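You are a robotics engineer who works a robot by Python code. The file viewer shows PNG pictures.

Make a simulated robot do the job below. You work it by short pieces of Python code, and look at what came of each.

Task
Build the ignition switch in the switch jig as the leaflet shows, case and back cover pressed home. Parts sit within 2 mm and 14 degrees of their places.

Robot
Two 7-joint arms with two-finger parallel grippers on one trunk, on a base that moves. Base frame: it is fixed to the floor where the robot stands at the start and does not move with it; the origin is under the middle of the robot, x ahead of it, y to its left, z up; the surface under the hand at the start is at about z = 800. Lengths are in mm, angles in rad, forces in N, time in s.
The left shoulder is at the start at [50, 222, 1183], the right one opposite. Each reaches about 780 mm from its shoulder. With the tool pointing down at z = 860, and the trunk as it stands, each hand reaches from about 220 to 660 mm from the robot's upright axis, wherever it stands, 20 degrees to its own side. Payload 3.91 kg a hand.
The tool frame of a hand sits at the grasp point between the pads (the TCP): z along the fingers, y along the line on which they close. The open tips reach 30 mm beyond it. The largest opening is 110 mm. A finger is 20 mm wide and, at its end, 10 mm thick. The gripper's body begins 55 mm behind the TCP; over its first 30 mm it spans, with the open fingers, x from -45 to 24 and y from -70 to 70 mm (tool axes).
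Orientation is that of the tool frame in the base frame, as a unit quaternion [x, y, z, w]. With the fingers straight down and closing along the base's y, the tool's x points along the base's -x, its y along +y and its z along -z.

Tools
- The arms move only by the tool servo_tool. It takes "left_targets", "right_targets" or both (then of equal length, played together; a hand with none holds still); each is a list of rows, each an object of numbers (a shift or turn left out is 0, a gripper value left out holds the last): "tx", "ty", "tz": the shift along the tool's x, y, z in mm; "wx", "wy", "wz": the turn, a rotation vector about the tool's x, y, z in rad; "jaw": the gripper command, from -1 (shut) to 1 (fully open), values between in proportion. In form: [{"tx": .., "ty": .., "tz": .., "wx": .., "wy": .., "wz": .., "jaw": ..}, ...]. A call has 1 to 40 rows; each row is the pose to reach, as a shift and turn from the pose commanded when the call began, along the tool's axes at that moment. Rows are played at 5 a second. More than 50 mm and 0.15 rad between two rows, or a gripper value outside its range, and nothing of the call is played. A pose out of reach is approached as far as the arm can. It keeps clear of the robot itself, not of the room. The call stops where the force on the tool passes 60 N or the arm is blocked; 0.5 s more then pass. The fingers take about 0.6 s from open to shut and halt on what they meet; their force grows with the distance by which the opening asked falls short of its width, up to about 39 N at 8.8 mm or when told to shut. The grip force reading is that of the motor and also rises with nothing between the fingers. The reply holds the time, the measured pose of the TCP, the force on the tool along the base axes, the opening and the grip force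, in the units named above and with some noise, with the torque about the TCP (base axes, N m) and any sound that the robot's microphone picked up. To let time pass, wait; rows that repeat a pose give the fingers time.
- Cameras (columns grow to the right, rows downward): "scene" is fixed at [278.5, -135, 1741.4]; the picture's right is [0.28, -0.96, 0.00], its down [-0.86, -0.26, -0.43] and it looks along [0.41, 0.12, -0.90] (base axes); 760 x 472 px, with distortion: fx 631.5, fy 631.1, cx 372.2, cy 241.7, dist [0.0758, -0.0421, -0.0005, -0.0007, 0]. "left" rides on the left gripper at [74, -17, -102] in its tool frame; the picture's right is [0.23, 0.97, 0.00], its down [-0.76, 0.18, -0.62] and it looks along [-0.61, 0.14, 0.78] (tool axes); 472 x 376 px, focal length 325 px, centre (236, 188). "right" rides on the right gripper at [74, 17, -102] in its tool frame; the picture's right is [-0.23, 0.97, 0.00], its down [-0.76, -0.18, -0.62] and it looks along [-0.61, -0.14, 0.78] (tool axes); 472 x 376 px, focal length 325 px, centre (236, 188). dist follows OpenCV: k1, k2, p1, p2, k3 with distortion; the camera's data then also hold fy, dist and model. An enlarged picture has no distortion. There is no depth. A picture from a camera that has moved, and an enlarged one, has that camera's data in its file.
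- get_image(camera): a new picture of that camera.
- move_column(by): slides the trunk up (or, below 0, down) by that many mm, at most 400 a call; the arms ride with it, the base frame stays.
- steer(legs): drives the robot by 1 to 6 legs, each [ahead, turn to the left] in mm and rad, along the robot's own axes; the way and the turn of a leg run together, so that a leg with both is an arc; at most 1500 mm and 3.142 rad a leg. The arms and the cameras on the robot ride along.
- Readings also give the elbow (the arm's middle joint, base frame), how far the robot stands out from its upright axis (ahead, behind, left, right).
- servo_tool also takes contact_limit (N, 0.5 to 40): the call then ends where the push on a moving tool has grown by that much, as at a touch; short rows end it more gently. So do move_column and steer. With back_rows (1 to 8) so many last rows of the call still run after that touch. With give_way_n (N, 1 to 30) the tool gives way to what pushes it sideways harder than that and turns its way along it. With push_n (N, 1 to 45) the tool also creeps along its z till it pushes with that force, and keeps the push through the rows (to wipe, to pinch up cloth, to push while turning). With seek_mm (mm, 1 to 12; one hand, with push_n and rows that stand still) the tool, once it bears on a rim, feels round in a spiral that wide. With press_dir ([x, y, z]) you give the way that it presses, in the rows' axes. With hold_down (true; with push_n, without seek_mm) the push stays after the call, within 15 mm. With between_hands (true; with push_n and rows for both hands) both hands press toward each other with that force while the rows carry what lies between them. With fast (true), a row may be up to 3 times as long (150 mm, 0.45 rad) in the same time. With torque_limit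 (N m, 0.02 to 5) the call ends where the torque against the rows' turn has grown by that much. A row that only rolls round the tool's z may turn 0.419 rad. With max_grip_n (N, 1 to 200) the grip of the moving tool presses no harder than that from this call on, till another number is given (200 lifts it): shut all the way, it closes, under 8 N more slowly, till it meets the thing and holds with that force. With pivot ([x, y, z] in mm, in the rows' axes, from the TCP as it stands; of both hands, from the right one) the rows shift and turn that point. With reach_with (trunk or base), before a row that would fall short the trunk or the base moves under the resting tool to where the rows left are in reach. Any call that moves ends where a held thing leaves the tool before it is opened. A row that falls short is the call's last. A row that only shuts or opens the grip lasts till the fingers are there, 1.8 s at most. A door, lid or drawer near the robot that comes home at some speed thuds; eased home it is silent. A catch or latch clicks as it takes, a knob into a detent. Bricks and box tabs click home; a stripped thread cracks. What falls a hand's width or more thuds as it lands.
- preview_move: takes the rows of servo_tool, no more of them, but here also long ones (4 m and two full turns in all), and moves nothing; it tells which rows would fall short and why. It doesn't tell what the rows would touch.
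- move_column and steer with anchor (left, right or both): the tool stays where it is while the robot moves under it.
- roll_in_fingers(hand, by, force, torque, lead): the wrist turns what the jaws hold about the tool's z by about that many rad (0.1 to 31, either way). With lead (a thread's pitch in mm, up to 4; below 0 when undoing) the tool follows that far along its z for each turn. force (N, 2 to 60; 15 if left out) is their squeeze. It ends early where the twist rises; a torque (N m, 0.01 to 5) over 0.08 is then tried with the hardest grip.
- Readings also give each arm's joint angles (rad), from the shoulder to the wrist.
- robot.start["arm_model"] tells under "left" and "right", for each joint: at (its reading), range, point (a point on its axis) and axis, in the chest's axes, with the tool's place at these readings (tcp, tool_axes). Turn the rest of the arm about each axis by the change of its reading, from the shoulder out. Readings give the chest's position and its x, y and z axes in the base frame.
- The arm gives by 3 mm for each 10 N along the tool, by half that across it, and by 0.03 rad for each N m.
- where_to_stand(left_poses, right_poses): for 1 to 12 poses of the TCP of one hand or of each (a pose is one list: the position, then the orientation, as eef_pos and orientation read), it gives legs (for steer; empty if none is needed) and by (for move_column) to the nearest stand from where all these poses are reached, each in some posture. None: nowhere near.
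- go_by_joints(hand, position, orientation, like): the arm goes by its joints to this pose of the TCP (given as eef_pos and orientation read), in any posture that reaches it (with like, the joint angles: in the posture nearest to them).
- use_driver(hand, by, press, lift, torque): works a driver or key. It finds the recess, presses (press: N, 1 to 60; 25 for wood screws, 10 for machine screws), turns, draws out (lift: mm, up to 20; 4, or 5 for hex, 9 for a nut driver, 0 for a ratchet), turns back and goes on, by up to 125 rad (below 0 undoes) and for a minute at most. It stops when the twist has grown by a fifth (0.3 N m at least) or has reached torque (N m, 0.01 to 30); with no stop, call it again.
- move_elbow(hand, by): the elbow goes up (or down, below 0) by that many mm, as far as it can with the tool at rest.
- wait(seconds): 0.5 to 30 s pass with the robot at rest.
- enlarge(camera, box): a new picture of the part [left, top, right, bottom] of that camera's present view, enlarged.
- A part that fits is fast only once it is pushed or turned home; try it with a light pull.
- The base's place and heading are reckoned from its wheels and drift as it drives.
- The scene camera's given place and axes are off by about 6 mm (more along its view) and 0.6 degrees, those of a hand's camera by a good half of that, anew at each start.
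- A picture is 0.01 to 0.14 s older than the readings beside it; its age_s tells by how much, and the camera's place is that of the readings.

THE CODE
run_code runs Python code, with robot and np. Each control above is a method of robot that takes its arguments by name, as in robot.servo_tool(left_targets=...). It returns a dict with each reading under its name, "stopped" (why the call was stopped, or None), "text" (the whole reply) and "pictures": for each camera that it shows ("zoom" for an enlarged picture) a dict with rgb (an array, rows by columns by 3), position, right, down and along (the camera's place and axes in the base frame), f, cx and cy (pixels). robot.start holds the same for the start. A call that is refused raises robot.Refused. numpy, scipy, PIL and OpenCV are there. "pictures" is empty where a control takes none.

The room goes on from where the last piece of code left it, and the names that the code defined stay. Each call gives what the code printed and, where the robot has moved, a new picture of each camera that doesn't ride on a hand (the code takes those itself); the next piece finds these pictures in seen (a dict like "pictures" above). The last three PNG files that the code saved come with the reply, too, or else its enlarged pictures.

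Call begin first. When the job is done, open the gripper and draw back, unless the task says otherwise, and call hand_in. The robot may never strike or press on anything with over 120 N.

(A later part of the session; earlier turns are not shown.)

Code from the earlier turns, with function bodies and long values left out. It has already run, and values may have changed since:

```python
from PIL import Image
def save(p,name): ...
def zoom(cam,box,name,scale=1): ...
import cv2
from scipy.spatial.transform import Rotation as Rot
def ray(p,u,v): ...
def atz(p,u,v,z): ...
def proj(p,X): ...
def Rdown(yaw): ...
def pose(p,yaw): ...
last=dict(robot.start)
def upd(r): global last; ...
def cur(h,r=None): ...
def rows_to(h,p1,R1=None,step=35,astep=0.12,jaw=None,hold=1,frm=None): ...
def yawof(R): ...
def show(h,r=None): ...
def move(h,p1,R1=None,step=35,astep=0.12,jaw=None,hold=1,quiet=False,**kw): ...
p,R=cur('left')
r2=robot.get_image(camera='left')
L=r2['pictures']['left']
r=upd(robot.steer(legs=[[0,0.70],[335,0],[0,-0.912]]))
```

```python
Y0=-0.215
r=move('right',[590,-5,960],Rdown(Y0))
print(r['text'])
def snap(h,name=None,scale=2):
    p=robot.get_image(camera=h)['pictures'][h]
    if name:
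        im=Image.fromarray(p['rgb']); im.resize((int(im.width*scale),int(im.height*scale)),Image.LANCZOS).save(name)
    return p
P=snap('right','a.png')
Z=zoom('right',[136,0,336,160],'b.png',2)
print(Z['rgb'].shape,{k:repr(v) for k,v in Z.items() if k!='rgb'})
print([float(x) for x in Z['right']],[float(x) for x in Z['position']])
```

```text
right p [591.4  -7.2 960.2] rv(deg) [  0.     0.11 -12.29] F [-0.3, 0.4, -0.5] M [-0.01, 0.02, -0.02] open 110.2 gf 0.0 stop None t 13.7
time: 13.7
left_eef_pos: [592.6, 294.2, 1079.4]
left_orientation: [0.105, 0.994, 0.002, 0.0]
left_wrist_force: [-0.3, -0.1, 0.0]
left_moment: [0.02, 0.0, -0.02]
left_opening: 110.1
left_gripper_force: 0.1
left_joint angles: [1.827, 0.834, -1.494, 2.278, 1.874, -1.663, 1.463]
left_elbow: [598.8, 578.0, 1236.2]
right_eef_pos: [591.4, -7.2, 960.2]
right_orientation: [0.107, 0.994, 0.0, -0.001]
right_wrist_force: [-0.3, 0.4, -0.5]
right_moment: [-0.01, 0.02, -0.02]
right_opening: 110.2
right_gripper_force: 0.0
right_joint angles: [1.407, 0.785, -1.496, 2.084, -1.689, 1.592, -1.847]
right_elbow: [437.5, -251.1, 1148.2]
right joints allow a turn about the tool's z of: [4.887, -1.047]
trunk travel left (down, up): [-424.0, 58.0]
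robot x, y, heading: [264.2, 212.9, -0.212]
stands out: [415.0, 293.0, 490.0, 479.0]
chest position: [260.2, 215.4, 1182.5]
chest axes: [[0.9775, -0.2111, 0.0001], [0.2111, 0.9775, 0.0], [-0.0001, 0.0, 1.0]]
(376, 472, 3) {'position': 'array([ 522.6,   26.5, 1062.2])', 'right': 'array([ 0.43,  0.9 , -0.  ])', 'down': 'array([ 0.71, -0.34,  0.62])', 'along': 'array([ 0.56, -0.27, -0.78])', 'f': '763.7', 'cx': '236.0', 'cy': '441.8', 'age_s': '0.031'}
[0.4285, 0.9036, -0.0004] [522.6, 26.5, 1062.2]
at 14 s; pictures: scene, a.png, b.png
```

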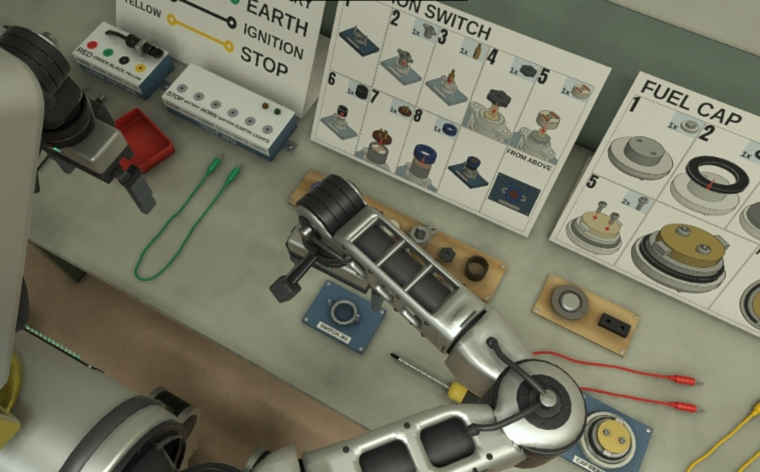

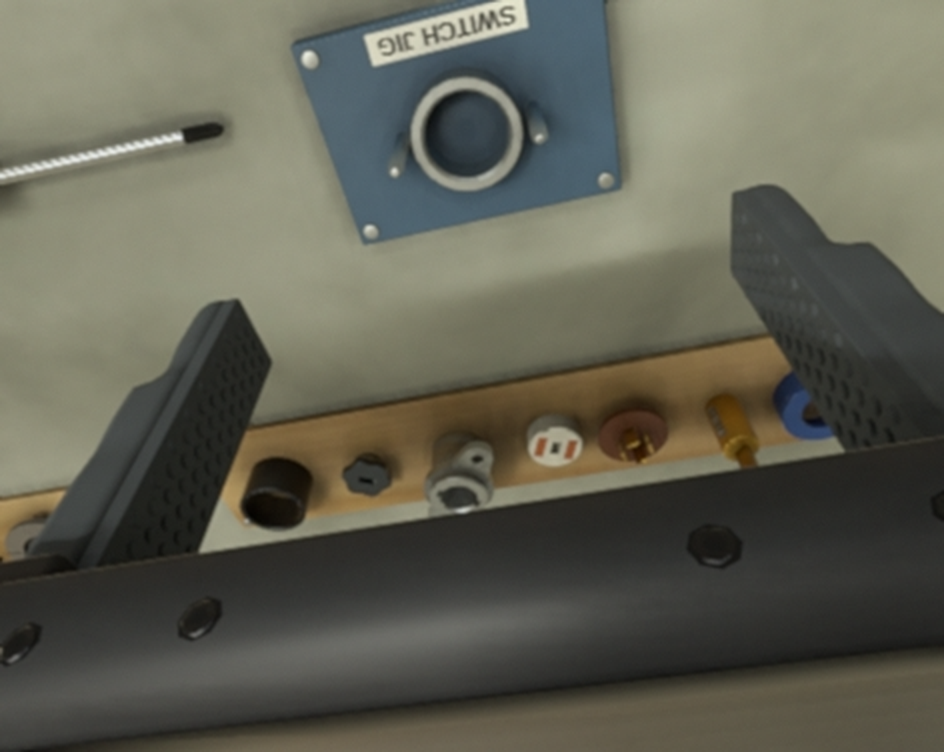

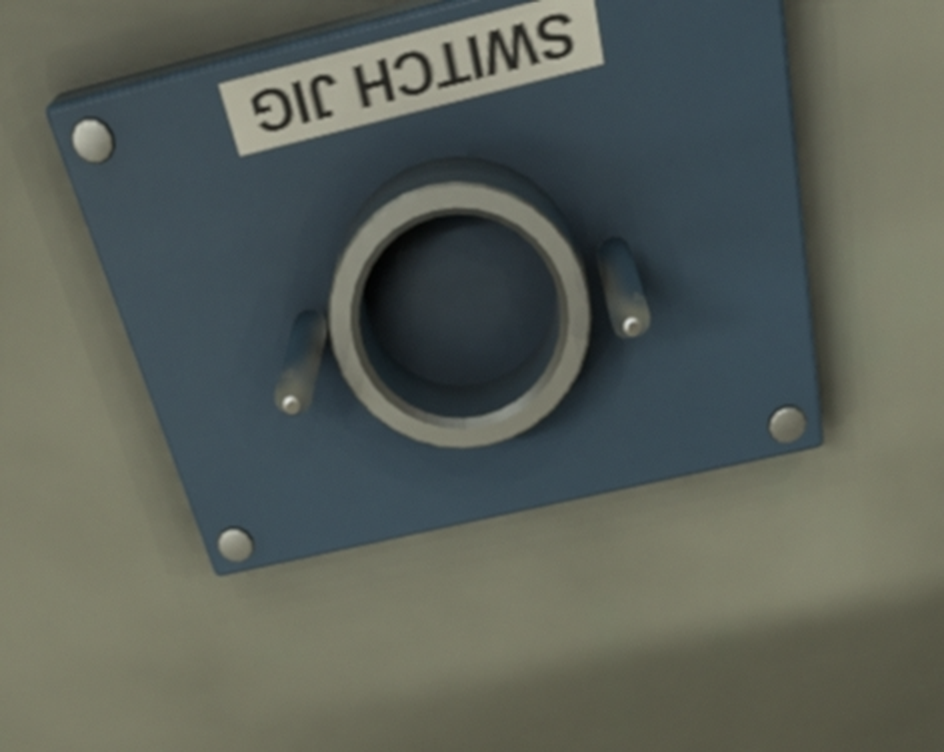

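```python
import time
def camR(p): return np.stack([p['right'],p['down'],p['along']],1).astype(float)
# nominal mounts
def nominal(h):
    a=np.arctan2(17,74)
    return None
p,R=cur('right'); print(R.inv().as_matrix()@camR(P), R.inv().apply(P['position']-p))
def look(h,X,half=10,base=None,minw=79):
    b=base or snap(h)
    uv=proj(b,X)[0]; dist=(np.array(X)-b['position'])@b['along']
    H,W=b['rgb'].shape[:2]
    w=max(minw*W/472,2*half*b['f']/dist*W/H); hh=w*H/W
    w=min(w,W);hh=min(hh,H)
    l=np.clip(uv[0]-w/2,0,W-w); t=np.clip(uv[1]-hh/2,0,H-hh)
    box=[int(round(l)),int(round(t)),int(round(l+w)),int(round(t+hh))]
    z=robot.enlarge(camera=h,box=box)['pictures']['zoom']; z['h']=h
    return z
feat={}
for n,(u,v,z) in dict(r1=(92,140,809),r3=(235,545,809),r4=(787,424,809),pR=(290,403,845),pL=(632,324,845)).items():
    feat[n]=atz(Z,u/2,v/2,z); print(n,feat[n])
feat['r2']=feat['r1']+feat['r4']-feat['r3']
def tile(ims,name,cols=3,scale=1):
    h=max(i.shape[0] for i in ims); w=max(i.shape[1] for i in ims)
    rows=(len(ims)+cols-1)//cols
    T=np.zeros((rows*h,cols*w,3),np.uint8)
    for k,i in enumerate(ims): T[(k//cols)*h:(k//cols)*h+i.shape[0],(k%cols)*w:(k%cols)*w+i.shape[1]]=i
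    im=Image.fromarray(T)
    if scale!=1: im=im.resize((int(im.width*scale),int(im.height*scale)),Image.LANCZOS)
    im.save(name)
t0=time.time()
zs=[look('right',feat[n],8,P) for n in feat]
print(time.time()-t0,[z['f'] for z in zs])
tile([z['rgb'] for z in zs],'a.png')
```

```text
[[-0.23 -0.76 -0.61]
 [ 0.97 -0.18 -0.14]
 [-0.   -0.62  0.78]] [  74.6    18.26 -101.86]
r1 [548.15 -49.95 809.  ]
r3 [615.35 -64.81 809.  ]
r4 [636.4   31.95 809.  ]
pR [586.29 -33.07 845.  ]
pL [597.    16.01 845.  ]
2.0277791023254395 [1939.5, 1939.5, 1939.5, 1939.5, 1939.5, 1939.5]
at 14 s; pictures: a.png
```

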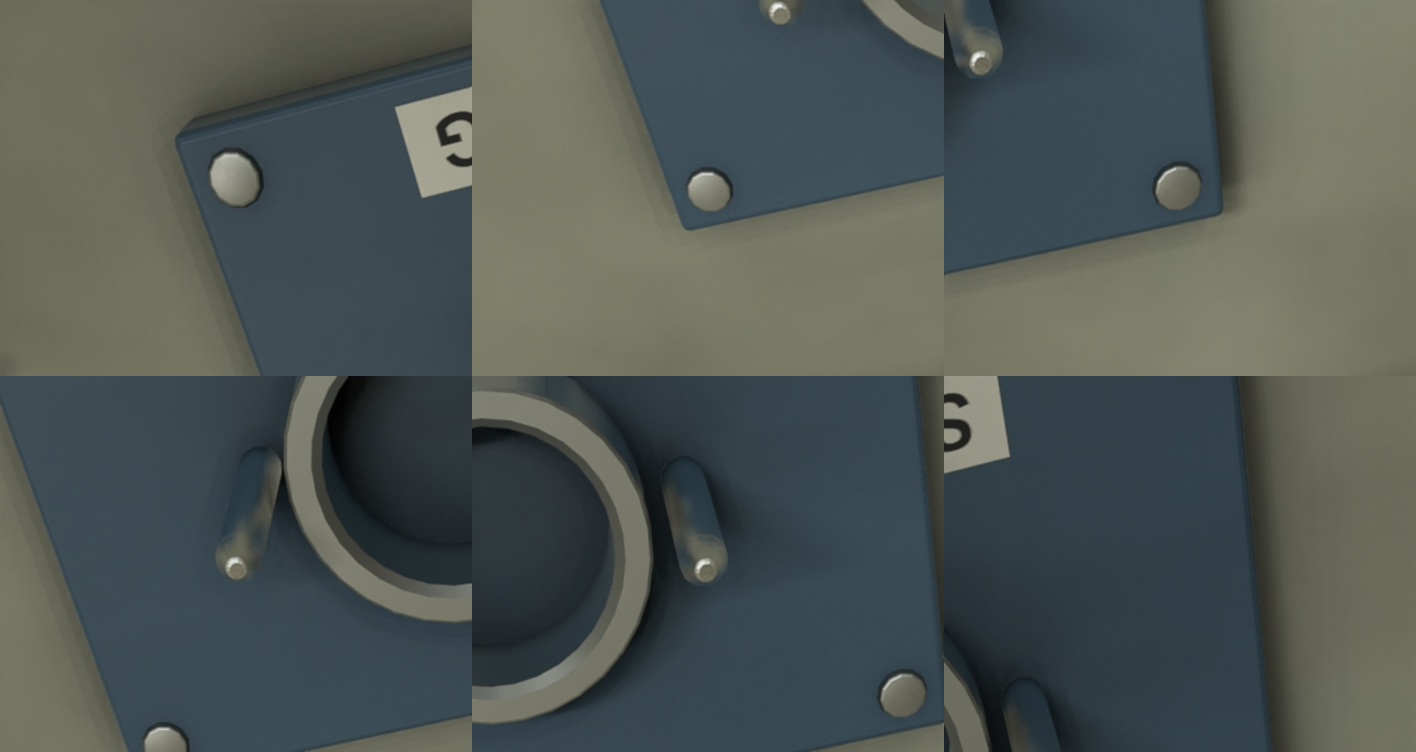

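```python
for n,(u,v) in dict(l1=(220,84),l2=(240,155),l3=(604,63)).items():
    feat[n]=atz(Z,u/2,v/2,808)
feat['l4']=feat['l1']+feat['l3']-feat['l2']
J=np.array([591.,-8,820])
CAMT={'right':np.array([74.,17,-102]),'left':np.array([74.,-17,-102])}
def camrot(h):
    s=1 if h=='right' else -1
    al=-CAMT[h]*np.array([1,1,0]); al=al/np.linalg.norm(al)
    a=np.arcsin(0.6225)
    along=al*np.sin(a)+np.array([0,0,np.cos(a)]); down=al*np.cos(a)-np.array([0,0,np.sin(a)])
    return np.stack([np.cross(down,along),down,along],1)
print(camrot('right'))
def viewpose(h,X,R,dist,uv=(236,110)):
    d=np.array([(uv[0]-236)/325,(uv[1]-188)/325,1]); d/=np.linalg.norm(d)
    dt=camrot(h)@d
    return np.array(X)-R.apply(CAMT[h]+dt*dist)
def settle(s=0.5):
    return upd(robot.wait(seconds=s))
def grab(h,names,F=None):
    F=F or feat
    r=settle(0.6); b=snap(h); d=dict(h=h,r={k:v for k,v in r.items() if k!='pictures'},b=b,z={})
    for n in names:
        uv=proj(b,F[n])[0]
        if 5<uv[0]<467 and 5<uv[1]<240: d['z'][n]=look(h,F[n],8,b)
    return d
views=[]
plan=[(0,0,0,260,(236,110)),(40,0,0,250,(236,120)),(0,0,0,225,(236,130)),(-40,0,0,250,(236,110)),(-80,0,0,250,(236,110)),(-120,0,0,250,(236,110))]
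for yaw,tx,ty,dist,uv in plan:
    R=Rdown(Y0+np.radians(yaw))*Rot.from_rotvec(np.radians([tx,ty,0]))
    p=viewpose('right',J,R,dist,uv)
    print(p, robot.preview_move(right_targets=rows_to('right',p,R))['text'][:200])
    assert p[2]>905
    move('right',p,R); views.append(grab('right',feat))
    pp,RR=cur('right'); print('   cam in tool',RR.inv().apply(views[-1]['b']['position']-pp), np.degrees(Rot.from_matrix(camrot('right').T@RR.inv().as_matrix()@camR(views[-1]['b'])).as_rotvec()))
tile([v['b']['rgb'] for v in views],'a.png')
```

```text
[[-0.22 -0.76 -0.61]
 [ 0.97 -0.18 -0.14]
 [ 0.   -0.62  0.78]]
[560.28   6.49 953.63] every row is in reach
right p [560.3   9.6 953.8] rv(deg) [  0.    -0.23 -12.17] F [0.5, -0.6, -0.5] M [-0.01, 0.0, -0.01] open 110.2 gf 0.0 stop None t 14.5
   cam in tool [  73.87   14.73 -101.34] [-0.1  -0.09  0.21]
[555.87 -17.25 941.38] every row is in reach
right p [554.  -18.6 940.8] rv(deg) [-0.23 -0.12 27.88] F [0.5, -0.3, 0.0] M [-0.01, -0.02, -0.03] open 110.2 gf 0.0 stop None t 16.6
   cam in tool [  74.92   17.03 -102.15] [-0.2  -0.22  0.11]
[562.95   5.24 915.96] every row is in reach
right p [563.4   4.2 916.5] rv(deg) [ -0.11   0.   -12.4 ] F [-0.5, -0.2, -0.3] M [-0.01, -0.01, 0.0] open 110.2 gf 0.0 stop None t 18.8
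   cam in tool [  74.65   16.45 -101.16] [-0.18 -0.19  0.25]
[578.55  19.01 944.57] every row is in reach
right p [578.3  20.4 945.2] rv(deg) [  0.     0.   -52.46] F [-0.3, 0.6, -0.1] M [-0.02, 0.0, 0.01] open 110.2 gf 0.0 stop None t 21.1
   cam in tool [  72.81   16.84 -100.99] [-0.11 -0.08  0.12]
[598.83  20.69 944.57] every row is in reach
right p [599.7  19.8 944.3] rv(deg) [  0.13  -0.13 -92.43] F [0.0, 0.4, 0.3] M [0.0, -0.02, 0.0] open 110.2 gf 0.0 stop None t 23.5
   cam in tool [  73.53   17.04 -102.07] [-0.07 -0.08  0.2 ]
[615.44   8.95 944.57] every row is in reach
right p [616.6   8.3 943.2] rv(deg) [   0.14    0.14 -132.46] F [-0.6, 0.1, -0.8] M [0.02, 0.02, -0.02] open 110.2 gf 0.2 stop None t 25.7
   cam in tool [  73.01   16.77 -103.02] [-0.16 -0.11  0.07]
at 26 s; pictures: scene, a.png
```

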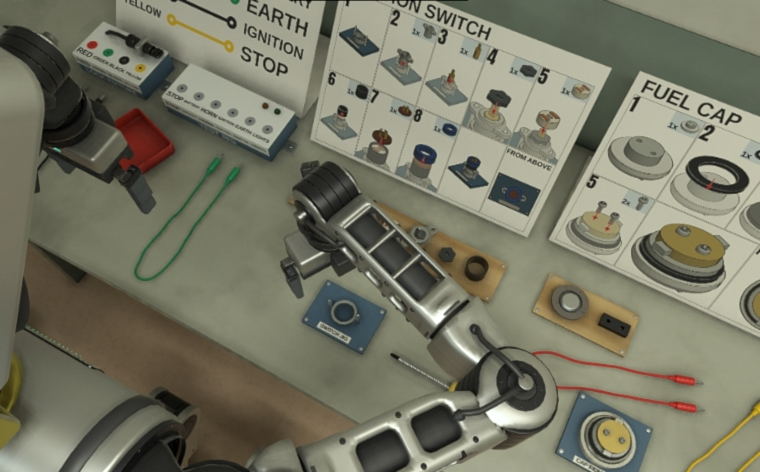

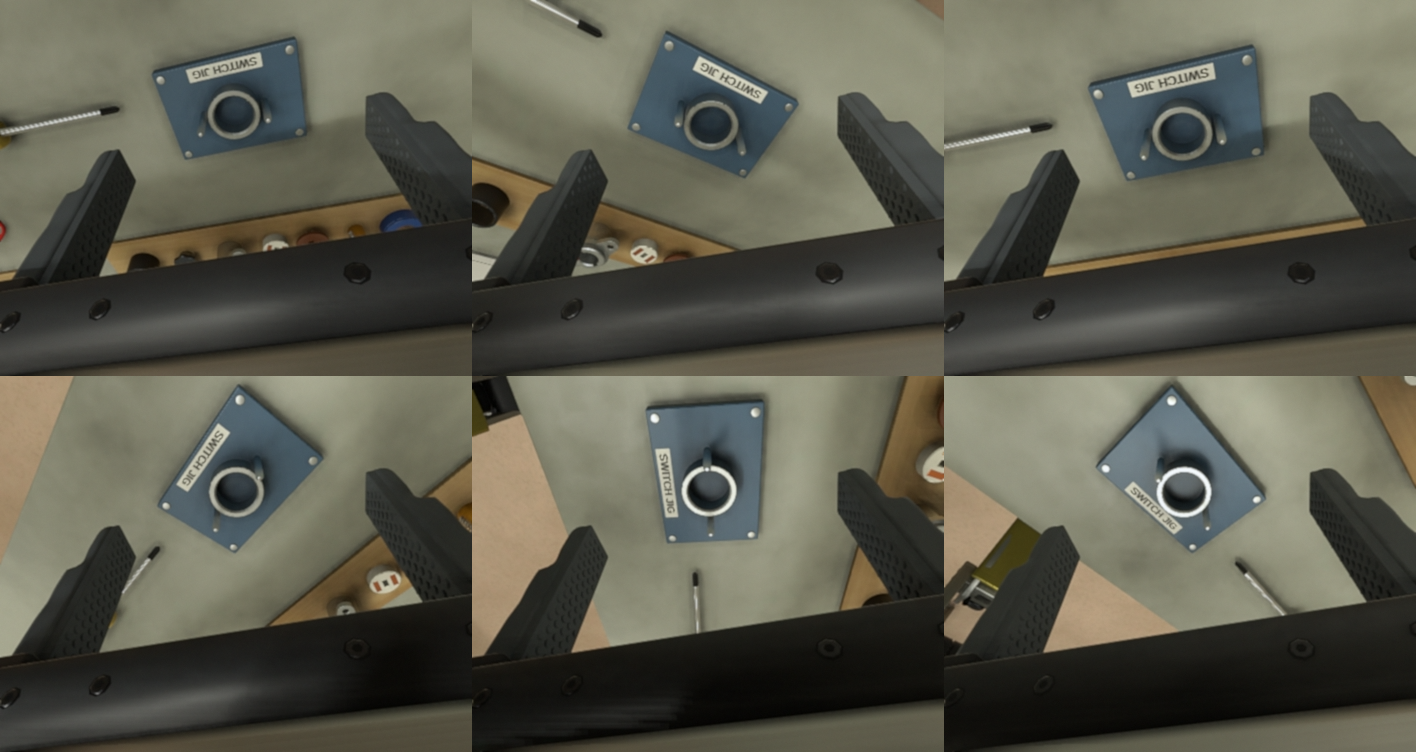

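```python
plan=[(-165,0,0,250,(236,110)),(-110,0,15,230,(200,140)),(-60,15,0,260,(280,100)),(-20,-15,0,260,(190,100)),(0,0,25,230,(236,150)),(0,0,-15,280,(236,90)),(0,0,0,330,(150,70)),(0,0,0,300,(300,100))]
for yaw,tx,ty,dist,uv in plan:
    R=Rdown(Y0+np.radians(yaw))*Rot.from_rotvec(np.radians([tx,ty,0]))
    p=viewpose('right',J,R,dist,uv)
    t=robot.preview_move(right_targets=rows_to('right',p,R))['text'][:200]
    print(p,t)
    if p[2]<910 or 'every row' not in t: continue
    move('right',p,R); views.append(grab('right',feat))
    pp,RR=cur('right'); print('   cam in tool',RR.inv().apply(views[-1]['b']['position']-pp), np.degrees(Rot.from_matrix(camrot('right').T@RR.inv().as_matrix()@camR(views[-1]['b'])).as_rotvec()))
tile([views[k]['z'][n]['rgb'] for k in (0,4,7) for n in ('r1','pR','l1') if n in views[k]['z']],'a.png')
for v in views[:3]:
    print([tuple(z['position']) for z in v['z'].values()][:4], v['b']['position'])
```

```text
[620.26 -13.3  944.57] every row is in reach
right p [620.1 -15.  943.7] rv(deg) [   0.      0.18 -177.36] F [0.6, 0.2, -0.4] M [0.03, 0.02, 0.0] open 110.2 gf 0.0 stop None t 28.0
   cam in tool [  73.55   15.34 -102.78] [-0.15 -0.09  0.1 ]
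[622.3  -20.42 920.86] every row is in reach
right p [620.5 -19.3 921.2] rv(deg) [  15.53    8.67 -121.59] F [-0.3, -0.8, 0.3] M [0.04, 0.0, 0.0] open 110.2 gf 0.1 stop None t 30.7
   cam in tool [  73.73   16.13 -103.79] [-0.03 -0.16  0.4 ]
[589.35  26.24 957.08] every row is in reach
right p [589.5  27.2 958. ] rv(deg) [-13.03   9.34 -71.92] F [0.6, 0.0, -0.6] M [0.01, 0.0, 0.0] open 110.2 gf 0.0 stop None t 33.5
   cam in tool [  71.85   17.93 -101.99] [ 0.05 -0.26  0.06]
[578.23   4.78 960.32] every row is in reach
right p [579.3   3.6 960.8] rv(deg) [ 14.55  -4.07 -31.9 ] F [0.6, 0.2, 0.2] M [0.03, 0.0, 0.01] open 110.2 gf 0.1 stop None t 36.1
   cam in tool [  74.92   17.36 -101.4 ] [-0.07 -0.16  0.16]
[592.58   2.05 923.35] every row is in reach
right p [592.8   3.3 923. ] rv(deg) [  2.78  24.87 -12.26] F [-0.5, -0.1, -1.1] M [0.0, -0.02, 0.02] open 110.2 gf 0.0 stop None t 38.4
   cam in tool [  75.12   16.78 -101.84] [-0.03 -0.11  0.13]
[526.87  12.35 965.75] every row is in reach
right p [526.7  11.8 964.1] rv(deg) [ -1.38 -14.96 -12.43] F [0.3, 0.1, 1.2] M [0.0, -0.03, 0.0] open 110.2 gf 0.1 stop None t 40.7
   cam in tool [  73.05   17.11 -102.43] [-0.09 -0.11  0.15]
[ 601.54   75.1  1021.62] every row is in reach
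right p [ 600.6   74.3 1023.1] rv(deg) [  0.     0.34 -11.82] F [-0.3, -0.2, 0.3] M [-0.03, 0.04, 0.0] open 110.2 gf 0.1 stop None t 42.6
   cam in tool [  73.73   17.55 -102.66] [-0.07 -0.15  0.16]
[530.13 -41.22 988.59] every row is in reach
right p [531.4 -38.4 988.4] rv(deg) [ -0.23  -0.11 -12.29] F [0.6, -1.2, 0.0] M [-0.01, 0.01, 0.01] open 110.2 gf 0.1 stop None t 44.6
   cam in tool [  73.68   16.08 -102.35] [-0.22 -0.13  0.28]
[(np.float64(491.2), np.float64(39.7), np.float64(1054.8)), (np.float64(491.2), np.float64(39.7), np.float64(1054.8)), (np.float64(491.2), np.float64(39.7), np.float64(1054.8)), (np.float64(491.2), np.float64(39.7), np.float64(1054.8))] [ 491.2   39.7 1054.8]
[(np.float64(479.5), np.float64(-37.8), np.float64(1042.8)), (np.float64(479.5), np.float64(-37.8), np.float64(1042.8)), (np.float64(479.5), np.float64(-37.8), np.float64(1042.8)), (np.float64(479.5), np.float64(-37.8), np.float64(1042.8))] [ 479.5  -37.8 1042.8]
[(np.float64(493.9), np.float64(35.9), np.float64(1018.0)), (np.float64(493.9), np.float64(35.9), np.float64(1018.0)), (np.float64(493.9), np.float64(35.9), np.float64(1018.0)), (np.float64(493.9), np.float64(35.9), np.float64(1018.0))] [ 493.9   35.9 1018. ]
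at 45 s; pictures: scene, a.png
```

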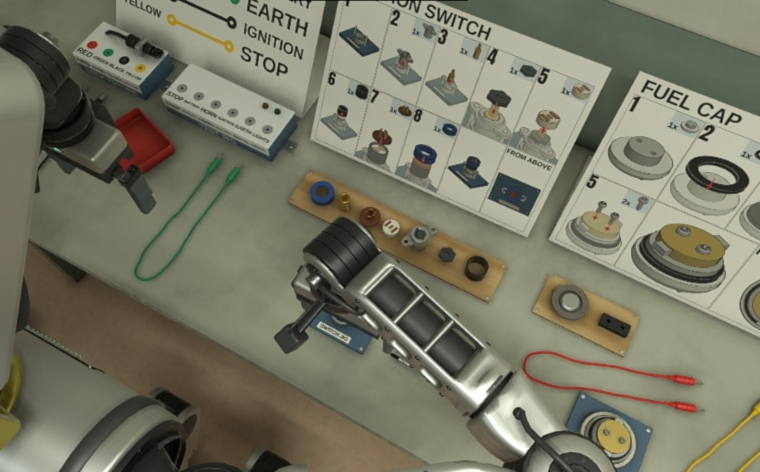

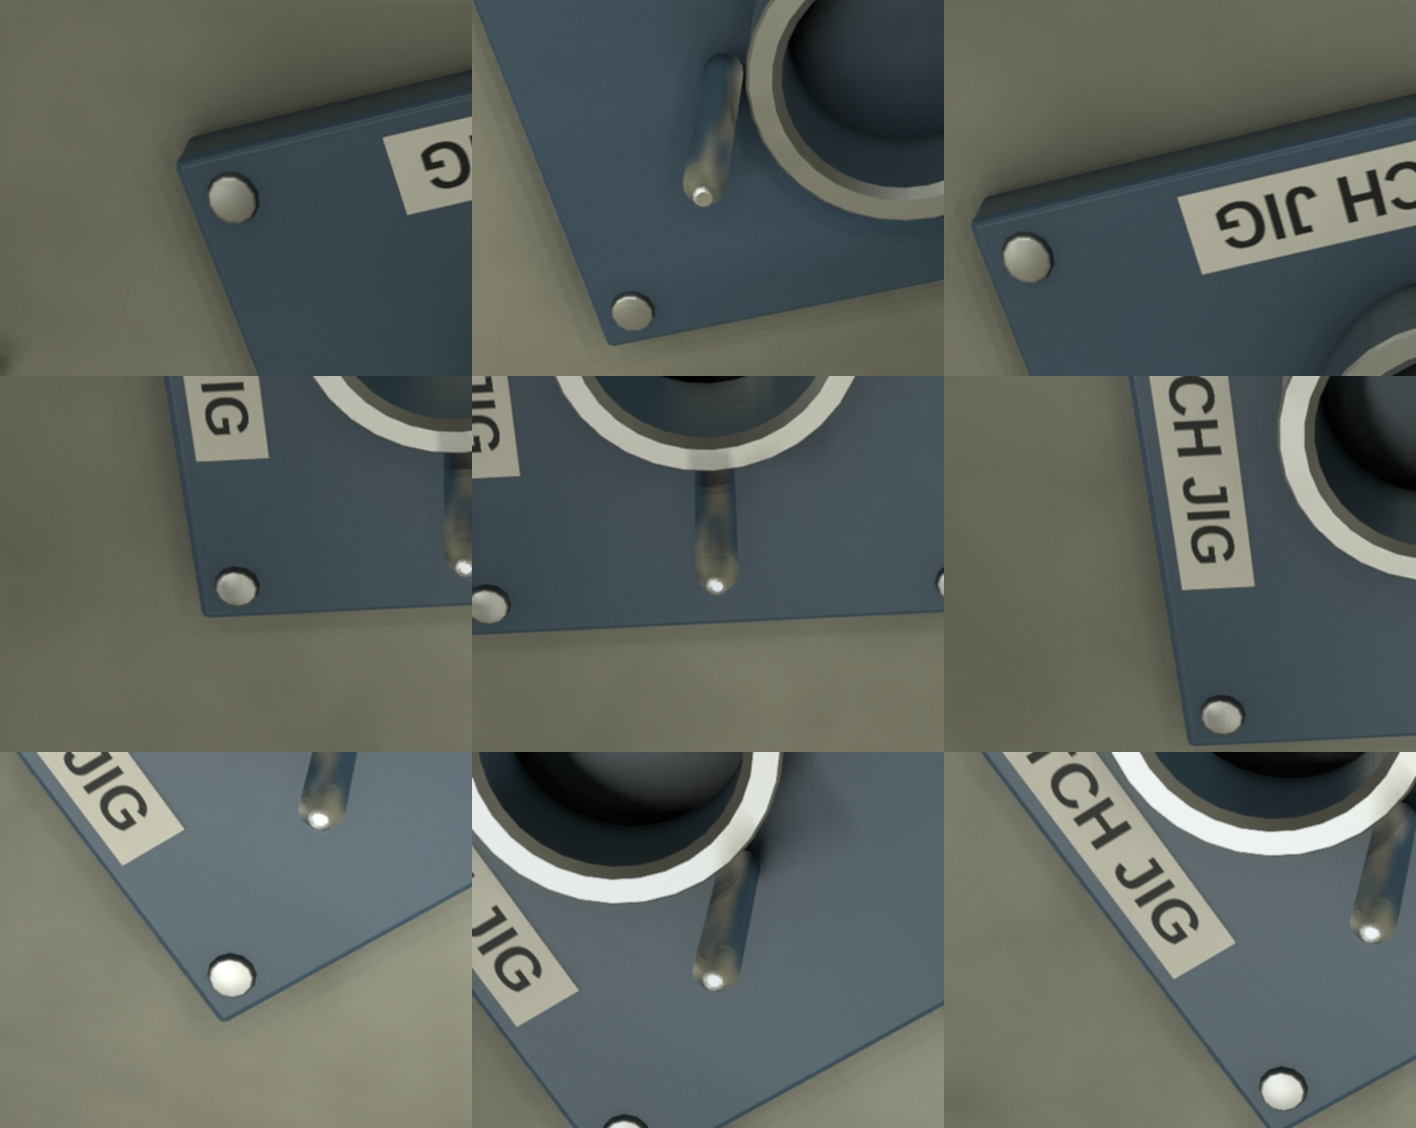

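```python
from scipy import ndimage as ndi
from scipy.optimize import least_squares
def detect(z,n,pred,rad=35):
    im=z['rgb'].astype(np.float32); 
    Rr=cv2.GaussianBlur(im[...,0],(0,0),1.0)
    H,W=Rr.shape; yy,xx=np.mgrid[:H,:W]
    d=np.hypot(xx-pred[0],yy-pred[1])
    if not(8<pred[0]<W-8 and 8<pred[1]<H-8): return None
    if n[0]=='r':
        warm=cv2.GaussianBlur(im[...,0]/(im[...,2]+1),(0,0),1.0)
        bg=np.percentile(Rr[d<45],30)
        m=(Rr>bg+28)
        lab,k=ndi.label(m); best=None
        for i in range(1,k+1):
            mm=ndi.binary_fill_holes(lab==i); a=mm.sum()
            if 400<a<4500:
                c=np.array(ndi.center_of_mass(mm))[::-1]
                if mm[0].any() or mm[-1].any() or mm[:,0].any() or mm[:,-1].any(): continue
                e=np.linalg.norm(c-pred)
                if e<rad and (best is None or e<best[0]): best=(e,c)
        return None if best is None else best[1]+0.5
    if n[0]=='p':
        G=cv2.GaussianBlur(im.mean(2),(0,0),4.5)-cv2.GaussianBlur(im.mean(2),(0,0),9)
        G[d>rad*0.7]=-1e9
        v,u=np.unravel_index(G.argmax(),G.shape)
        dd=np.hypot(xx-u,yy-v)
        g=cv2.GaussianBlur(im.mean(2),(0,0),0.8)
        ring=np.median(g[(dd>13)&(dd<16)]); cen=np.median(g[dd<6])
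        m=(g>(ring+cen)/2)&(dd<15)
        m=ndi.binary_fill_holes(m)
        if m.sum()<40: return None
        return np.array(ndi.center_of_mass(m))[::-1]+0.5
    if n[0]=='l':
        g=Rr
        c=cv2.goodFeaturesToTrack(g,1,0.05,10,mask=(d<rad*0.7).astype(np.uint8),blockSize=9)
        if c is None: return None
        c=cv2.cornerSubPix(g,c.astype(np.float32),(9,9),(-1,-1),(3,40,0.01))
        return c[0,0].astype(float)+0.5
obs=[];th=[]
for k,v in enumerate(views):
    for n,z in v['z'].items():
        pred=proj(z,feat[n])[0]; c=detect(z,n,pred,45)
        if c is None: continue
        obs.append((k,n,(c[0]-z['cx'])/z['f'],(c[1]-z['cy'])/z['f']))
        pa=cv2.getRectSubPix(z['rgb'],(90,90),(c[0]-.5,c[1]-.5)).copy(); cv2.drawMarker(pa,(45,45),(255,0,0),cv2.MARKER_CROSS,8,1); th.append(pa)
tile(th,'a.png',cols=14)
print(len(obs))
names=list(feat)
def basepose(v,mode):
    if mode=='cam': return np.array(v['b']['position'],float),camR(v['b'])
    p,R=cur(v['h'],v['r']); return p+R.apply(CAMT[v['h']]),R.as_matrix()@camrot(v['h'])
def solve(mode,obs,views,free=False):
    B=[basepose(v,mode) for v in views]
    def res(x):
        dR=Rot.from_rotvec(x[3:6]).as_matrix(); X=x[6:].reshape(-1,3); out=[]
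        for k,n,a,b in obs:
            p,R=B[k]; q=(R@dR).T@(X[names.index(n)]-p-R@x[:3])
            out+= [(q[0]/q[2]-a)*q[2],(q[1]/q[2]-b)*q[2]]
        return np.array(out)
    x0=np.r_[np.zeros(6),np.concatenate([feat[n] for n in names])]
    s=least_squares(res,x0,loss='soft_l1',f_scale=0.3,x_scale=np.r_[[1]*3,[.005]*3,[1]*(len(x0)-6)])
    e=res(s.x).reshape(-1,2); print(mode,'rms',np.sqrt((e**2).mean()),'med',np.median(np.abs(e)),'t',s.x[:3],'rot',np.degrees(s.x[3:6]))
    for k in range(len(views)):
        m=[i for i,o in enumerate(obs) if o[0]==k]; print('  ',k,len(m),np.median(e[m],0),np.abs(e[m]-np.median(e[m],0)).max())
    return s.x
xa=solve('cam',obs,views); xb=solve('tcp',obs,views)
for n,X in zip(names,xa[6:].reshape(-1,3)): print(n,X)
```

```text
129
cam rms 1.1474793856294025 med 0.3668835801865682 t [-1.72  2.26  0.96] rot [ 0.66  0.16 -0.15]
   0 10 [ 0.27 -0.27] 0.8222033647442964
   1 10 [-0.2   0.07] 0.8643947342979145
   2 10 [0.15 0.1 ] 0.8952985115818852
   3 9 [-0.2  -0.37] 4.974517057770258
   4 8 [-0.71  0.37] 5.4937438402556165
   5 8 [-0.55  0.24] 6.929576276009826
   6 6 [ 0.22 -0.3 ] 4.403583899871617
   7 9 [ 0.35 -0.18] 2.610008090887978
   8 9 [-0.08 -0.06] 4.351866002744222
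   9 10 [0.28 0.24] 1.1311719949660648
   10 10 [-0.28  0.11] 1.7245954748420145
   11 10 [-0.62  0.28] 1.259951950769866
   12 10 [-0.15 -0.28] 4.136775364759762
   13 10 [ 0.11 -0.05] 0.5342292293577279
tcp rms 1.2190873888627851 med 0.3683592108496362 t [-1.3  -1.92  1.78] rot [-0.25 -0.27  0.81]
   0 10 [-1.35  0.07] 1.1043282345963255
   1 10 [-0.55 -0.09] 1.2377782604442182
   2 10 [-0.17  0.03] 1.1095904594208197
   3 9 [0.53 0.03] 4.532634949149514
   4 8 [0.04 0.17] 5.978208147557907
   5 8 [-0.37  0.79] 6.068629734248377
   6 6 [-1.21  0.04] 3.604218212220929
   7 9 [-0.02  0.48] 2.6911640888881894
   8 9 [ 1.31 -0.43] 4.425468802801286
   9 10 [ 0.21 -0.72] 1.248794020969307
   10 10 [ 0.27 -0.1 ] 1.560659973418111
   11 10 [-0.09  0.33] 0.9132061277840289
   12 10 [-0.07 -0.03] 4.1589328131480015
   13 10 [ 0.02 -0.15] 0.6211765042235187
r1 [547.18 -50.15 813.62]
r3 [613.14 -64.51 813.07]
r4 [634.08  30.58 812.46]
pR [584.89 -34.04 847.24]
pL [595.47  14.18 846.93]
r2 [567.73  44.86 813.56]
l1 [550.45 -29.83 807.02]
l2 [558.66 -31.08 811.14]
l3 [571.56  23.24 809.27]
l4 [561.13  25.44 810.74]
at 45 s; pictures: a.png
```

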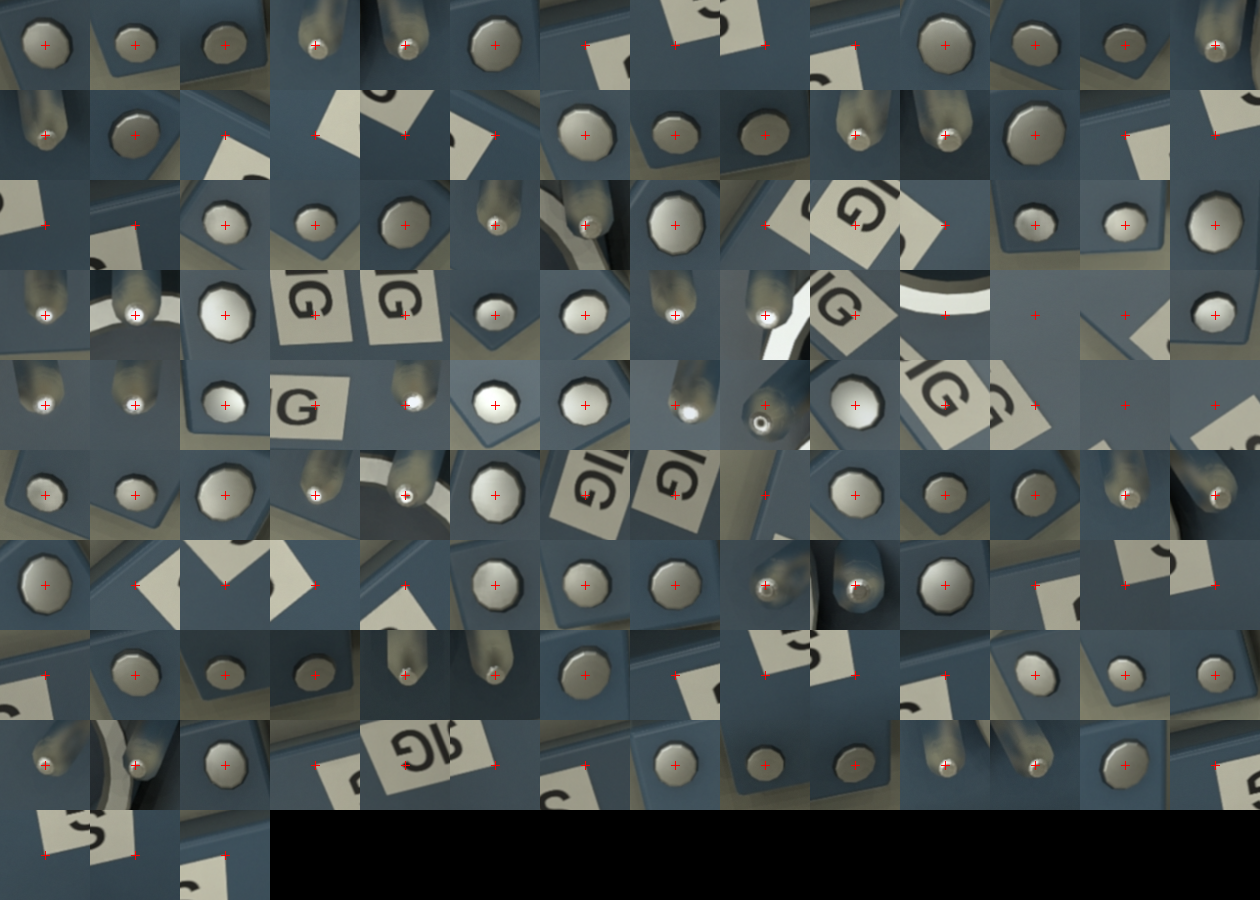

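```python
o2=[o for o in obs if o[1][0] in 'r' or (o[1][0]=='p' and o[0] not in (7,))or (o[1][0]=='l' and o[0] in (0,1,2,9,10,11,13))]
xa=solve('cam',o2,views); xb=solve('tcp',o2,views)
for n,X,X2 in zip(names,xa[6:].reshape(-1,3),xb[6:].reshape(-1,3)): print(n,X,X2)
```

```text
cam rms 0.3805391587390415 med 0.20704103477324284 t [-2.21  2.26  0.82] rot [ 0.77  0.21 -0.16]
   0 10 [ 0.27 -0.36] 0.2969790422330526
   1 10 [0.07 0.01] 0.37448335507945807
   2 10 [ 0.2  -0.06] 0.2981896741120659
   3 6 [-0.37 -0.31] 0.24036968518114438
   4 6 [-0.68  0.5 ] 0.29747454804562834
   5 4 [-0.45 -0.23] 0.23444748118412742
   6 4 [ 0.55 -0.25] 0.2632896930289215
   7 3 [ 0.68 -1.47] 0.34846894168752374
   8 6 [ 0.08 -0.33] 0.514195478530514
   9 10 [0.16 0.33] 0.27904280650384217
   10 10 [-0.22  0.18] 0.15229926366489077
   11 10 [-0.71  0.22] 0.36443188631438117
   12 6 [-0.03 -0.23] 0.49923690994441233
   13 10 [ 0.06 -0.02] 0.19674559889313822
tcp rms 0.4881453554812346 med 0.15290233509074785 t [-1.95 -2.19  2.18] rot [-0.12 -0.2   0.82]
   0 10 [-1.25  0.04] 0.13610206597310714
   1 10 [-0.22 -0.11] 0.2205734796764107
   2 10 [-0.03 -0.07] 0.11467389250350661
   3 6 [0.5  0.14] 0.28013654224716267
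   4 6 [0.14 0.33] 0.4102579545691017
   5 4 [-0.17  0.67] 0.43516684673448136
   6 4 [-0.87  0.45] 0.39479241292518835
   7 3 [ 0.35 -0.08] 0.2884473745963908
   8 6 [ 1.51 -0.29] 0.17941051808134745
   9 10 [ 0.   -0.58] 0.16536539723507349
   10 10 [ 0.41 -0.06] 0.3922637332747392
   11 10 [-0.13  0.43] 0.5005882538329476
   12 6 [ 0.16 -0.05] 0.19493478114498125
   13 10 [ 0.05 -0.07] 0.1939560349882442
r1 [546.78 -50.46 812.35] [546.65 -49.53 810.6 ]
r3 [612.9  -64.72 812.11] [612.4  -64.6  811.06]
r4 [633.94  30.63 811.52] [634.22  30.19 811.28]
pR [584.77 -34.36 846.02] [584.67 -34.23 843.55]
pL [595.24  14.2  846.11] [595.82  14.32 843.61]
r2 [567.37  44.99 812.58] [568.43  45.34 810.82]
l1 [548.33 -29.37 811.64] [548.68 -28.47 809.72]
l2 [558.14 -31.49 811.53] [558.42 -30.71 809.77]
l3 [569.92  23.18 811.66] [570.97  23.61 809.81]
l4 [560.1   25.29 811.78] [561.23  25.85 809.75]
at 45 s; pictures: none, as the robot has not moved
```

```python
def corrpic(p,x):
    q=dict(p); R=camR(p); q['position']=np.array(p['position'],float)+R@x[:3]
    R2=R@Rot.from_rotvec(x[3:6]).as_matrix(); q['right'],q['down'],q['along']=R2.T
    return q
featA=dict(zip(names,xa[6:].reshape(-1,3)))
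obs=[]
for k,v in enumerate(views):
    for n,z in v['z'].items():
        pred=proj(corrpic(z,xa),featA[n])[0]; c=detect(z,n,pred,22)
        if c is None or np.linalg.norm(c-pred)>16: continue
        obs.append((k,n,(c[0]-z['cx'])/z['f'],(c[1]-z['cy'])/z['f']))
print(len(obs))
B=[basepose(v,'cam') for v in views]; Bt=[basepose(v,'tcp') for v in views]
nv=len(views)
def BA(B,sp=0.7,sr=0.15):
    def res(x):
        dR=Rot.from_rotvec(x[3:6]).as_matrix(); X=x[6:36].reshape(-1,3); V=x[36:].reshape(-1,6); out=[]
        Ps=[]
        for k in range(nv):
            p,R=B[k]; tcp=p-R@camrot('right').T@CAMT['right']
            D=Rot.from_rotvec(V[k,3:]).as_matrix()
            Ps.append((tcp+V[k,:3]+D@(p+R@x[:3]-tcp),D@R@dR))
        for k,n,a,b in obs:
            p,R=Ps[k]; q=R.T@(X[names.index(n)]-p); s={'r':0.08,'p':0.25,'l':0.04}[n[0]]
            out+= [(q[0]/q[2]-a)*q[2]/s,(q[1]/q[2]-b)*q[2]/s]
        return np.r_[out,(V[:,:3]/sp).ravel(),(np.degrees(V[:,3:])/sr).ravel(),x[:3]/3,np.degrees(x[3:6])/0.4]
    x0=np.r_[xa,np.zeros(6*nv)]
    s=least_squares(res,x0,loss='soft_l1',f_scale=1.5,x_scale=np.r_[[1]*3,[.005]*3,[1]*30,([1]*3+[.005]*3)*nv])
    e=res(s.x)[:2*len(obs)].reshape(-1,2)
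    print('cost',s.cost,{c:np.median(np.abs(e[[i for i,o in enumerate(obs) if o[1][0]==c]])).round(2) for c in 'rpl'},'t',s.x[:3],'rot',np.degrees(s.x[3:6]))
    V=s.x[36:].reshape(-1,6)
    for k in range(nv):
        tc=B[k][0]-B[k][1]@camrot('right').T@CAMT['right']; tt=cur('right',views[k]['r'])[0]
        print(k,V[k,:3],np.degrees(V[k,3:]),' tcpread-base',tt-tc)
    return s.x
xA=BA(B); xB=BA(Bt)
for n,X,X2 in zip(names,xA[6:36].reshape(-1,3),xB[6:36].reshape(-1,3)): print(n,X,X2)
```

```text
136
cost 21.74190322287692 {'r': np.float64(0.14), 'p': np.float64(0.33), 'l': np.float64(0.13)} t [-2.32 -0.2  -0.94] rot [0.19 0.13 0.21]
0 [-0.2   0.57  0.59] [-0.02  0.02 -0.04]  tcpread-base [0.26 2.49 0.53]
1 [ 0.4   0.28 -0.56] [0.04 0.02 0.05]  tcpread-base [ 0.37  0.77 -0.42]
2 [0.36 0.32 0.47] [-0.06  0.02  0.  ]  tcpread-base [0.64 0.89 0.61]
3 [-0.36  0.17  0.42] [ 0.02  0.03 -0.02]  tcpread-base [-0.53  1.28  0.85]
4 [-0.82 -0.79 -0.68] [-0.04  0.02 -0.01]  tcpread-base [ 0.16  0.56 -0.17]
5 [-0.31  0.45 -0.27] [-0.01 -0.03 -0.01]  tcpread-base [ 1.21  0.53 -1.24]
6 [ 0.13 -0.6   0.35] [ 0.02 -0.01  0.02]  tcpread-base [ 0.75 -1.87 -0.98]
7 [ 1.31  0.08 -0.61] [-0.   -0.03  0.08]  tcpread-base [ 1.37 -0.04 -1.71]
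8 [-0.19  0.65  0.12] [-0.06 -0.05  0.01]  tcpread-base [-0.93  1.74  0.15]
9 [ 0.46 -0.31  0.39] [-0.01 -0.04 -0.08]  tcpread-base [ 0.69 -0.57  0.5 ]
10 [ 0.33 -0.17  0.09] [0.04 0.01 0.  ]  tcpread-base [ 1.16  0.21 -0.36]
11 [-0.23 -0.6   0.53] [-0.03  0.05 -0.  ]  tcpread-base [-0.83  0.34 -0.8 ]
12 [-0.17 -0.26 -0.6 ] [ 0.06 -0.04  0.  ]  tcpread-base [-0.35 -0.15 -0.74]
13 [-0.36  0.11 -0.36] [ 0.02  0.05 -0.05]  tcpread-base [-0.36  1.38 -0.65]
cost 24.770920671182086 {'r': np.float64(0.15), 'p': np.float64(0.28), 'l': np.float64(0.13)} t [-2.42 -1.26  1.26] rot [ 0.09 -0.    0.35]
0 [-0.47 -0.97 -0.19] [-0.04  0.03 -0.07]  tcpread-base [0. 0. 0.]
1 [-0.17 -0.11 -0.32] [-0.02 -0.02  0.05]  tcpread-base [ 0. -0.  0.]
2 [-0.25  0.18 -0.28] [-0.08  0.   -0.09]  tcpread-base [0. 0. 0.]
3 [ 0.47 -0.25 -0.67] [ 0.01 -0.01  0.07]  tcpread-base [ 0. -0.  0.]
4 [-0.25 -0.74 -0.75] [-0.03 -0.05  0.01]  tcpread-base [0. 0. 0.]
5 [-0.68  0.12  0.71] [-0.02  0.03  0.09]  tcpread-base [ 0.  0. -0.]
6 [0.03 0.81 1.1 ] [0.1  0.03 0.08]  tcpread-base [0. 0. 0.]
7 [0.67 0.07 0.8 ] [-0.03 -0.03 -0.12]  tcpread-base [0. 0. 0.]
8 [ 1.41 -0.08 -0.54] [ 0.   -0.01  0.01]  tcpread-base [0. 0. 0.]
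9 [-0.32  0.58 -0.28] [ 0.04  0.04 -0.07]  tcpread-base [ 0. -0.  0.]
10 [-0.09  0.2   0.26] [0.07 0.07 0.04]  tcpread-base [ 0. -0.  0.]
11 [ 0.11 -0.08  0.87] [-0.02  0.05  0.04]  tcpread-base [0. 0. 0.]
12 [-0.06  0.45 -0.24] [ 0.09 -0.02  0.01]  tcpread-base [0. 0. 0.]
13 [ 0.14 -0.31  0.03] [ 0.01 -0.06 -0.13]  tcpread-base [0. 0. 0.]
r1 [546.26 -50.32 812.2 ] [546.6  -50.08 810.2 ]
r3 [612.7  -65.14 812.21] [612.91 -64.83 810.21]
r4 [634.03  30.6  812.31] [634.14  30.73 810.28]
pR [584.41 -34.47 845.7 ] [584.66 -34.23 843.65]
pL [595.23  14.39 845.75] [595.43  14.54 843.7 ]
r2 [567.56  45.41 812.24] [567.79  45.47 810.25]
l1 [547.95 -29.13 811.69] [548.28 -28.92 809.69]
l2 [557.78 -31.32 811.69] [558.09 -31.1  809.69]
l3 [569.98  23.45 811.73] [570.22  23.56 809.74]
l4 [560.15  25.63 811.75] [560.42  25.74 809.75]
at 45 s; pictures: none, as the robot has not moved
```

```python
XW=(xA[6:36].reshape(-1,3)+xB[6:36].reshape(-1,3))/2
FW=dict(zip(names,XW))
J0=np.mean([FW[n] for n in ('r1','r2','r3','r4')],0)
d=FW['r2']-FW['r1']+FW['r4']-FW['r3']; Y0=np.arctan2(d[1],d[0])-np.pi/2
print(J0,np.degrees(Y0))
RJ=Rot.from_euler('z',Y0)
def toJ(X): return RJ.inv().apply(np.array(X,float)-np.r_[J0[:2],0])
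def frJ(X): return RJ.apply(np.array(X,float))+np.r_[J0[:2],0]
for n in names: print(n,toJ(FW[n]))
MOUNT={'right':dict(cam=xA[:6].copy(),tcp=xB[:6].copy(),dz=(+1.0,-1.0)),'left':dict(cam=np.zeros(6),tcp=np.zeros(6),dz=(0,0))}
def prior(h,b,r):
    M=MOUNT[h]; out=[]
    for mode,dz in zip(('cam','tcp'),M['dz']):
        p,R=basepose(dict(h=h,b=b,r=r),mode); x=M[mode]
        out.append((p+R@x[:3]-np.array([0,0,dz]),R@Rot.from_rotvec(x[3:6]).as_matrix()))
    return (out[0][0]+out[1][0])/2, Rot.from_matrix([out[0][1],out[0][1],out[1][1]]).mean().as_matrix()
def setpose(z,p,R):
    q=dict(z); q['position']=np.array(p); q['right'],q['down'],q['along']=R.T; return q
class View:
    def __init__(s,h,loc=True,use=None,rad=22,wait=0.6,sp=0.7,sr=0.1,verbose=True):
        s.h=h
        if wait: settle(wait)
        s.r=last; s.raw=snap(h); s.p,s.R=prior(h,s.raw,s.r); s.p0,s.R0=s.p.copy(),s.R.copy(); s.n=0
        if loc: s.locate(use,rad,sp,sr,verbose)
    @property
    def b(s): return setpose(s.raw,s.p,s.R)
    def look(s,X,half=10,minw=79): return setpose(look(s.h,X,half,s.b,minw),s.p,s.R)
    def locate(s,use=None,rad=22,sp=0.7,sr=0.1,verbose=True,F=None):
        F=F or FW
        use=use or [n for n in F if n[0]!='p']
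        s.zs={}
        for n in use:
            uv=proj(s.b,F[n])[0]
            if 4<uv[0]<468 and 4<uv[1]<250: s.zs[n]=s.look(F[n],6)
        for it,rd in enumerate((rad,14)):
            O=[]
            for n,z in s.zs.items():
                z=setpose(z,s.p,s.R); pred=proj(z,F[n])[0]; c=detect(z,n,pred,rd*(1.5 if n[0]=='r' else 1))
                if c is None or np.linalg.norm(c-pred)>rd*1.5: continue
                O.append((n,(c[0]-z['cx'])/z['f'],(c[1]-z['cy'])/z['f']))
            if len(O)<2: print('locate: too few',len(O)); return
            def res(x,O=O):
                R=Rot.from_rotvec(x[3:]).as_matrix()@s.R0; p=s.p0+x[:3]; out=[]
                for n,a,b in O:
                    q=R.T@(F[n]-p); w={'r':0.04,'p':0.15,'l':0.025}[n[0]]
                    out+=[(q[0]-a*q[2])/w,(q[1]-b*q[2])/w]
                return np.r_[out,x[:3]/sp,np.degrees(x[3:])/sr]
            x=least_squares(res,np.zeros(6),loss='soft_l1',f_scale=1,x_scale=[1]*3+[.005]*3).x
            x=least_squares(res,x,loss='cauchy',f_scale=1.5,x_scale=[1]*3+[.005]*3).x
            s.R=Rot.from_rotvec(x[3:]).as_matrix()@s.R0; s.p=s.p0+x[:3]
        e=np.linalg.norm(res(x)[:-6].reshape(-1,2),axis=1); s.n=(e<3).sum(); s.O=O
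        if verbose: print(' loc',s.h,'good',s.n,'of',len(O),'dp',x[:3],'dr',np.degrees(x[3:]),{o[0]:round(float(k),1) for o,k in zip(O,e) if k>2})
    def tcp(s):
        M=MOUNT[s.h]; x=M['tcp']
        R=s.R@Rot.from_rotvec(x[3:6]).as_matrix().T; p=s.p-R@x[:3]
        Rt=R@camrot(s.h).T
        return p-Rt@CAMT[s.h]+np.array([0,0,M['dz'][1]]), Rot.from_matrix(Rt)
move('right',frJ([-25,0,925]),Rdown(Y0))
v=View('right'); prev=v.tcp()[0]; print(toJ(prev))
for d in [(1,0,0),(1,0,0),(-0.5,0,0),(0,1,0),(0,-0.4,0),(0,0,5),(0,0,-5),(10,10,0),(-10,-10,0)]:
    pr=cur('right')[0]
    row=dict(tx=d[0],ty=d[1],tz=d[2]); upd(robot.servo_tool(right_targets=[row,row]))
    v=View('right',verbose=False); t,Rt=v.tcp()
    print(d,'seen',Rt.inv().apply(t-prev),'read',Rt.inv().apply(cur('right')[0]-pr),v.n,np.degrees(yawof(Rt))); prev=t
```

```text
[590.25  -9.77 811.24] -12.532112045352383
r1 [-34.   -48.98 811.2 ]
r3 [ 34.   -49.01 811.21]
r4 [ 34.02  48.99 811.29]
pR [ -0.24 -25.23 844.67]
pL [ -0.3   24.76 844.73]
r2 [-34.02  49.   811.25]
l1 [-36.95 -27.94 810.69]
l2 [-26.89 -27.94 810.69]
l3 [-26.89  28.11 810.74]
l4 [-36.94  28.11 810.75]
right p [565.8  -5.7 926.4] rv(deg) [  0.11   0.11 -12.52] F [-0.1, -0.8, 0.0] M [0.04, 0.03, 0.02] open 110.2 gf 0.1 stop None t 46.2
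 loc right good 8 of 8 dp [ 0.83  0.52 -0.31] dr [-0.03  0.03 -0.01] {}
[-24.39  -1.46 926.42]
(1, 0, 0) seen [1.44 0.33 0.02] read [ 1.92 -0.12 -0.2 ] 8 [  0.07   0.06 -12.45]
(1, 0, 0) seen [ 0.82 -0.47  0.  ] read [-0.02 -0.1   0.7 ] 8 [  0.07   0.11 -12.46]
(-0.5, 0, 0) seen [-0.05  0.01 -0.04] read [-0.1   0.02 -0.1 ] 8 [  0.07   0.1  -12.46]
(0, 1, 0) seen [0.56 0.97 0.02] read [ 0.01  1.43 -1.4 ] 8 [  0.05   0.09 -12.46]
(0, -0.4, 0) seen [-0.03 -0.05  0.01] read [0. 0. 0.] 8 [  0.05   0.09 -12.46]
(0, 0, 5) seen [0.05 0.   4.99] read [ 0.54 -1.25  5.6 ] 8 [  0.06   0.06 -12.46]
(0, 0, -5) seen [ 0.29  0.43 -5.02] read [ 0.79  0.75 -4.5 ] 8 [  0.07   0.06 -12.47]
(10, 10, 0) seen [ 9.18  9.61 -0.11] read [8.59 9.68 0.82] 8 [  0.1    0.05 -12.44]
(-10, -10, 0) seen [ -9.76 -10.46   0.7 ] read [ -9.51 -10.6   -0.22] 8 [  0.07   0.07 -12.45]
at 57 s; pictures: scene, 348_zoom.png, 349_zoom.png, 350_zoom.png
```

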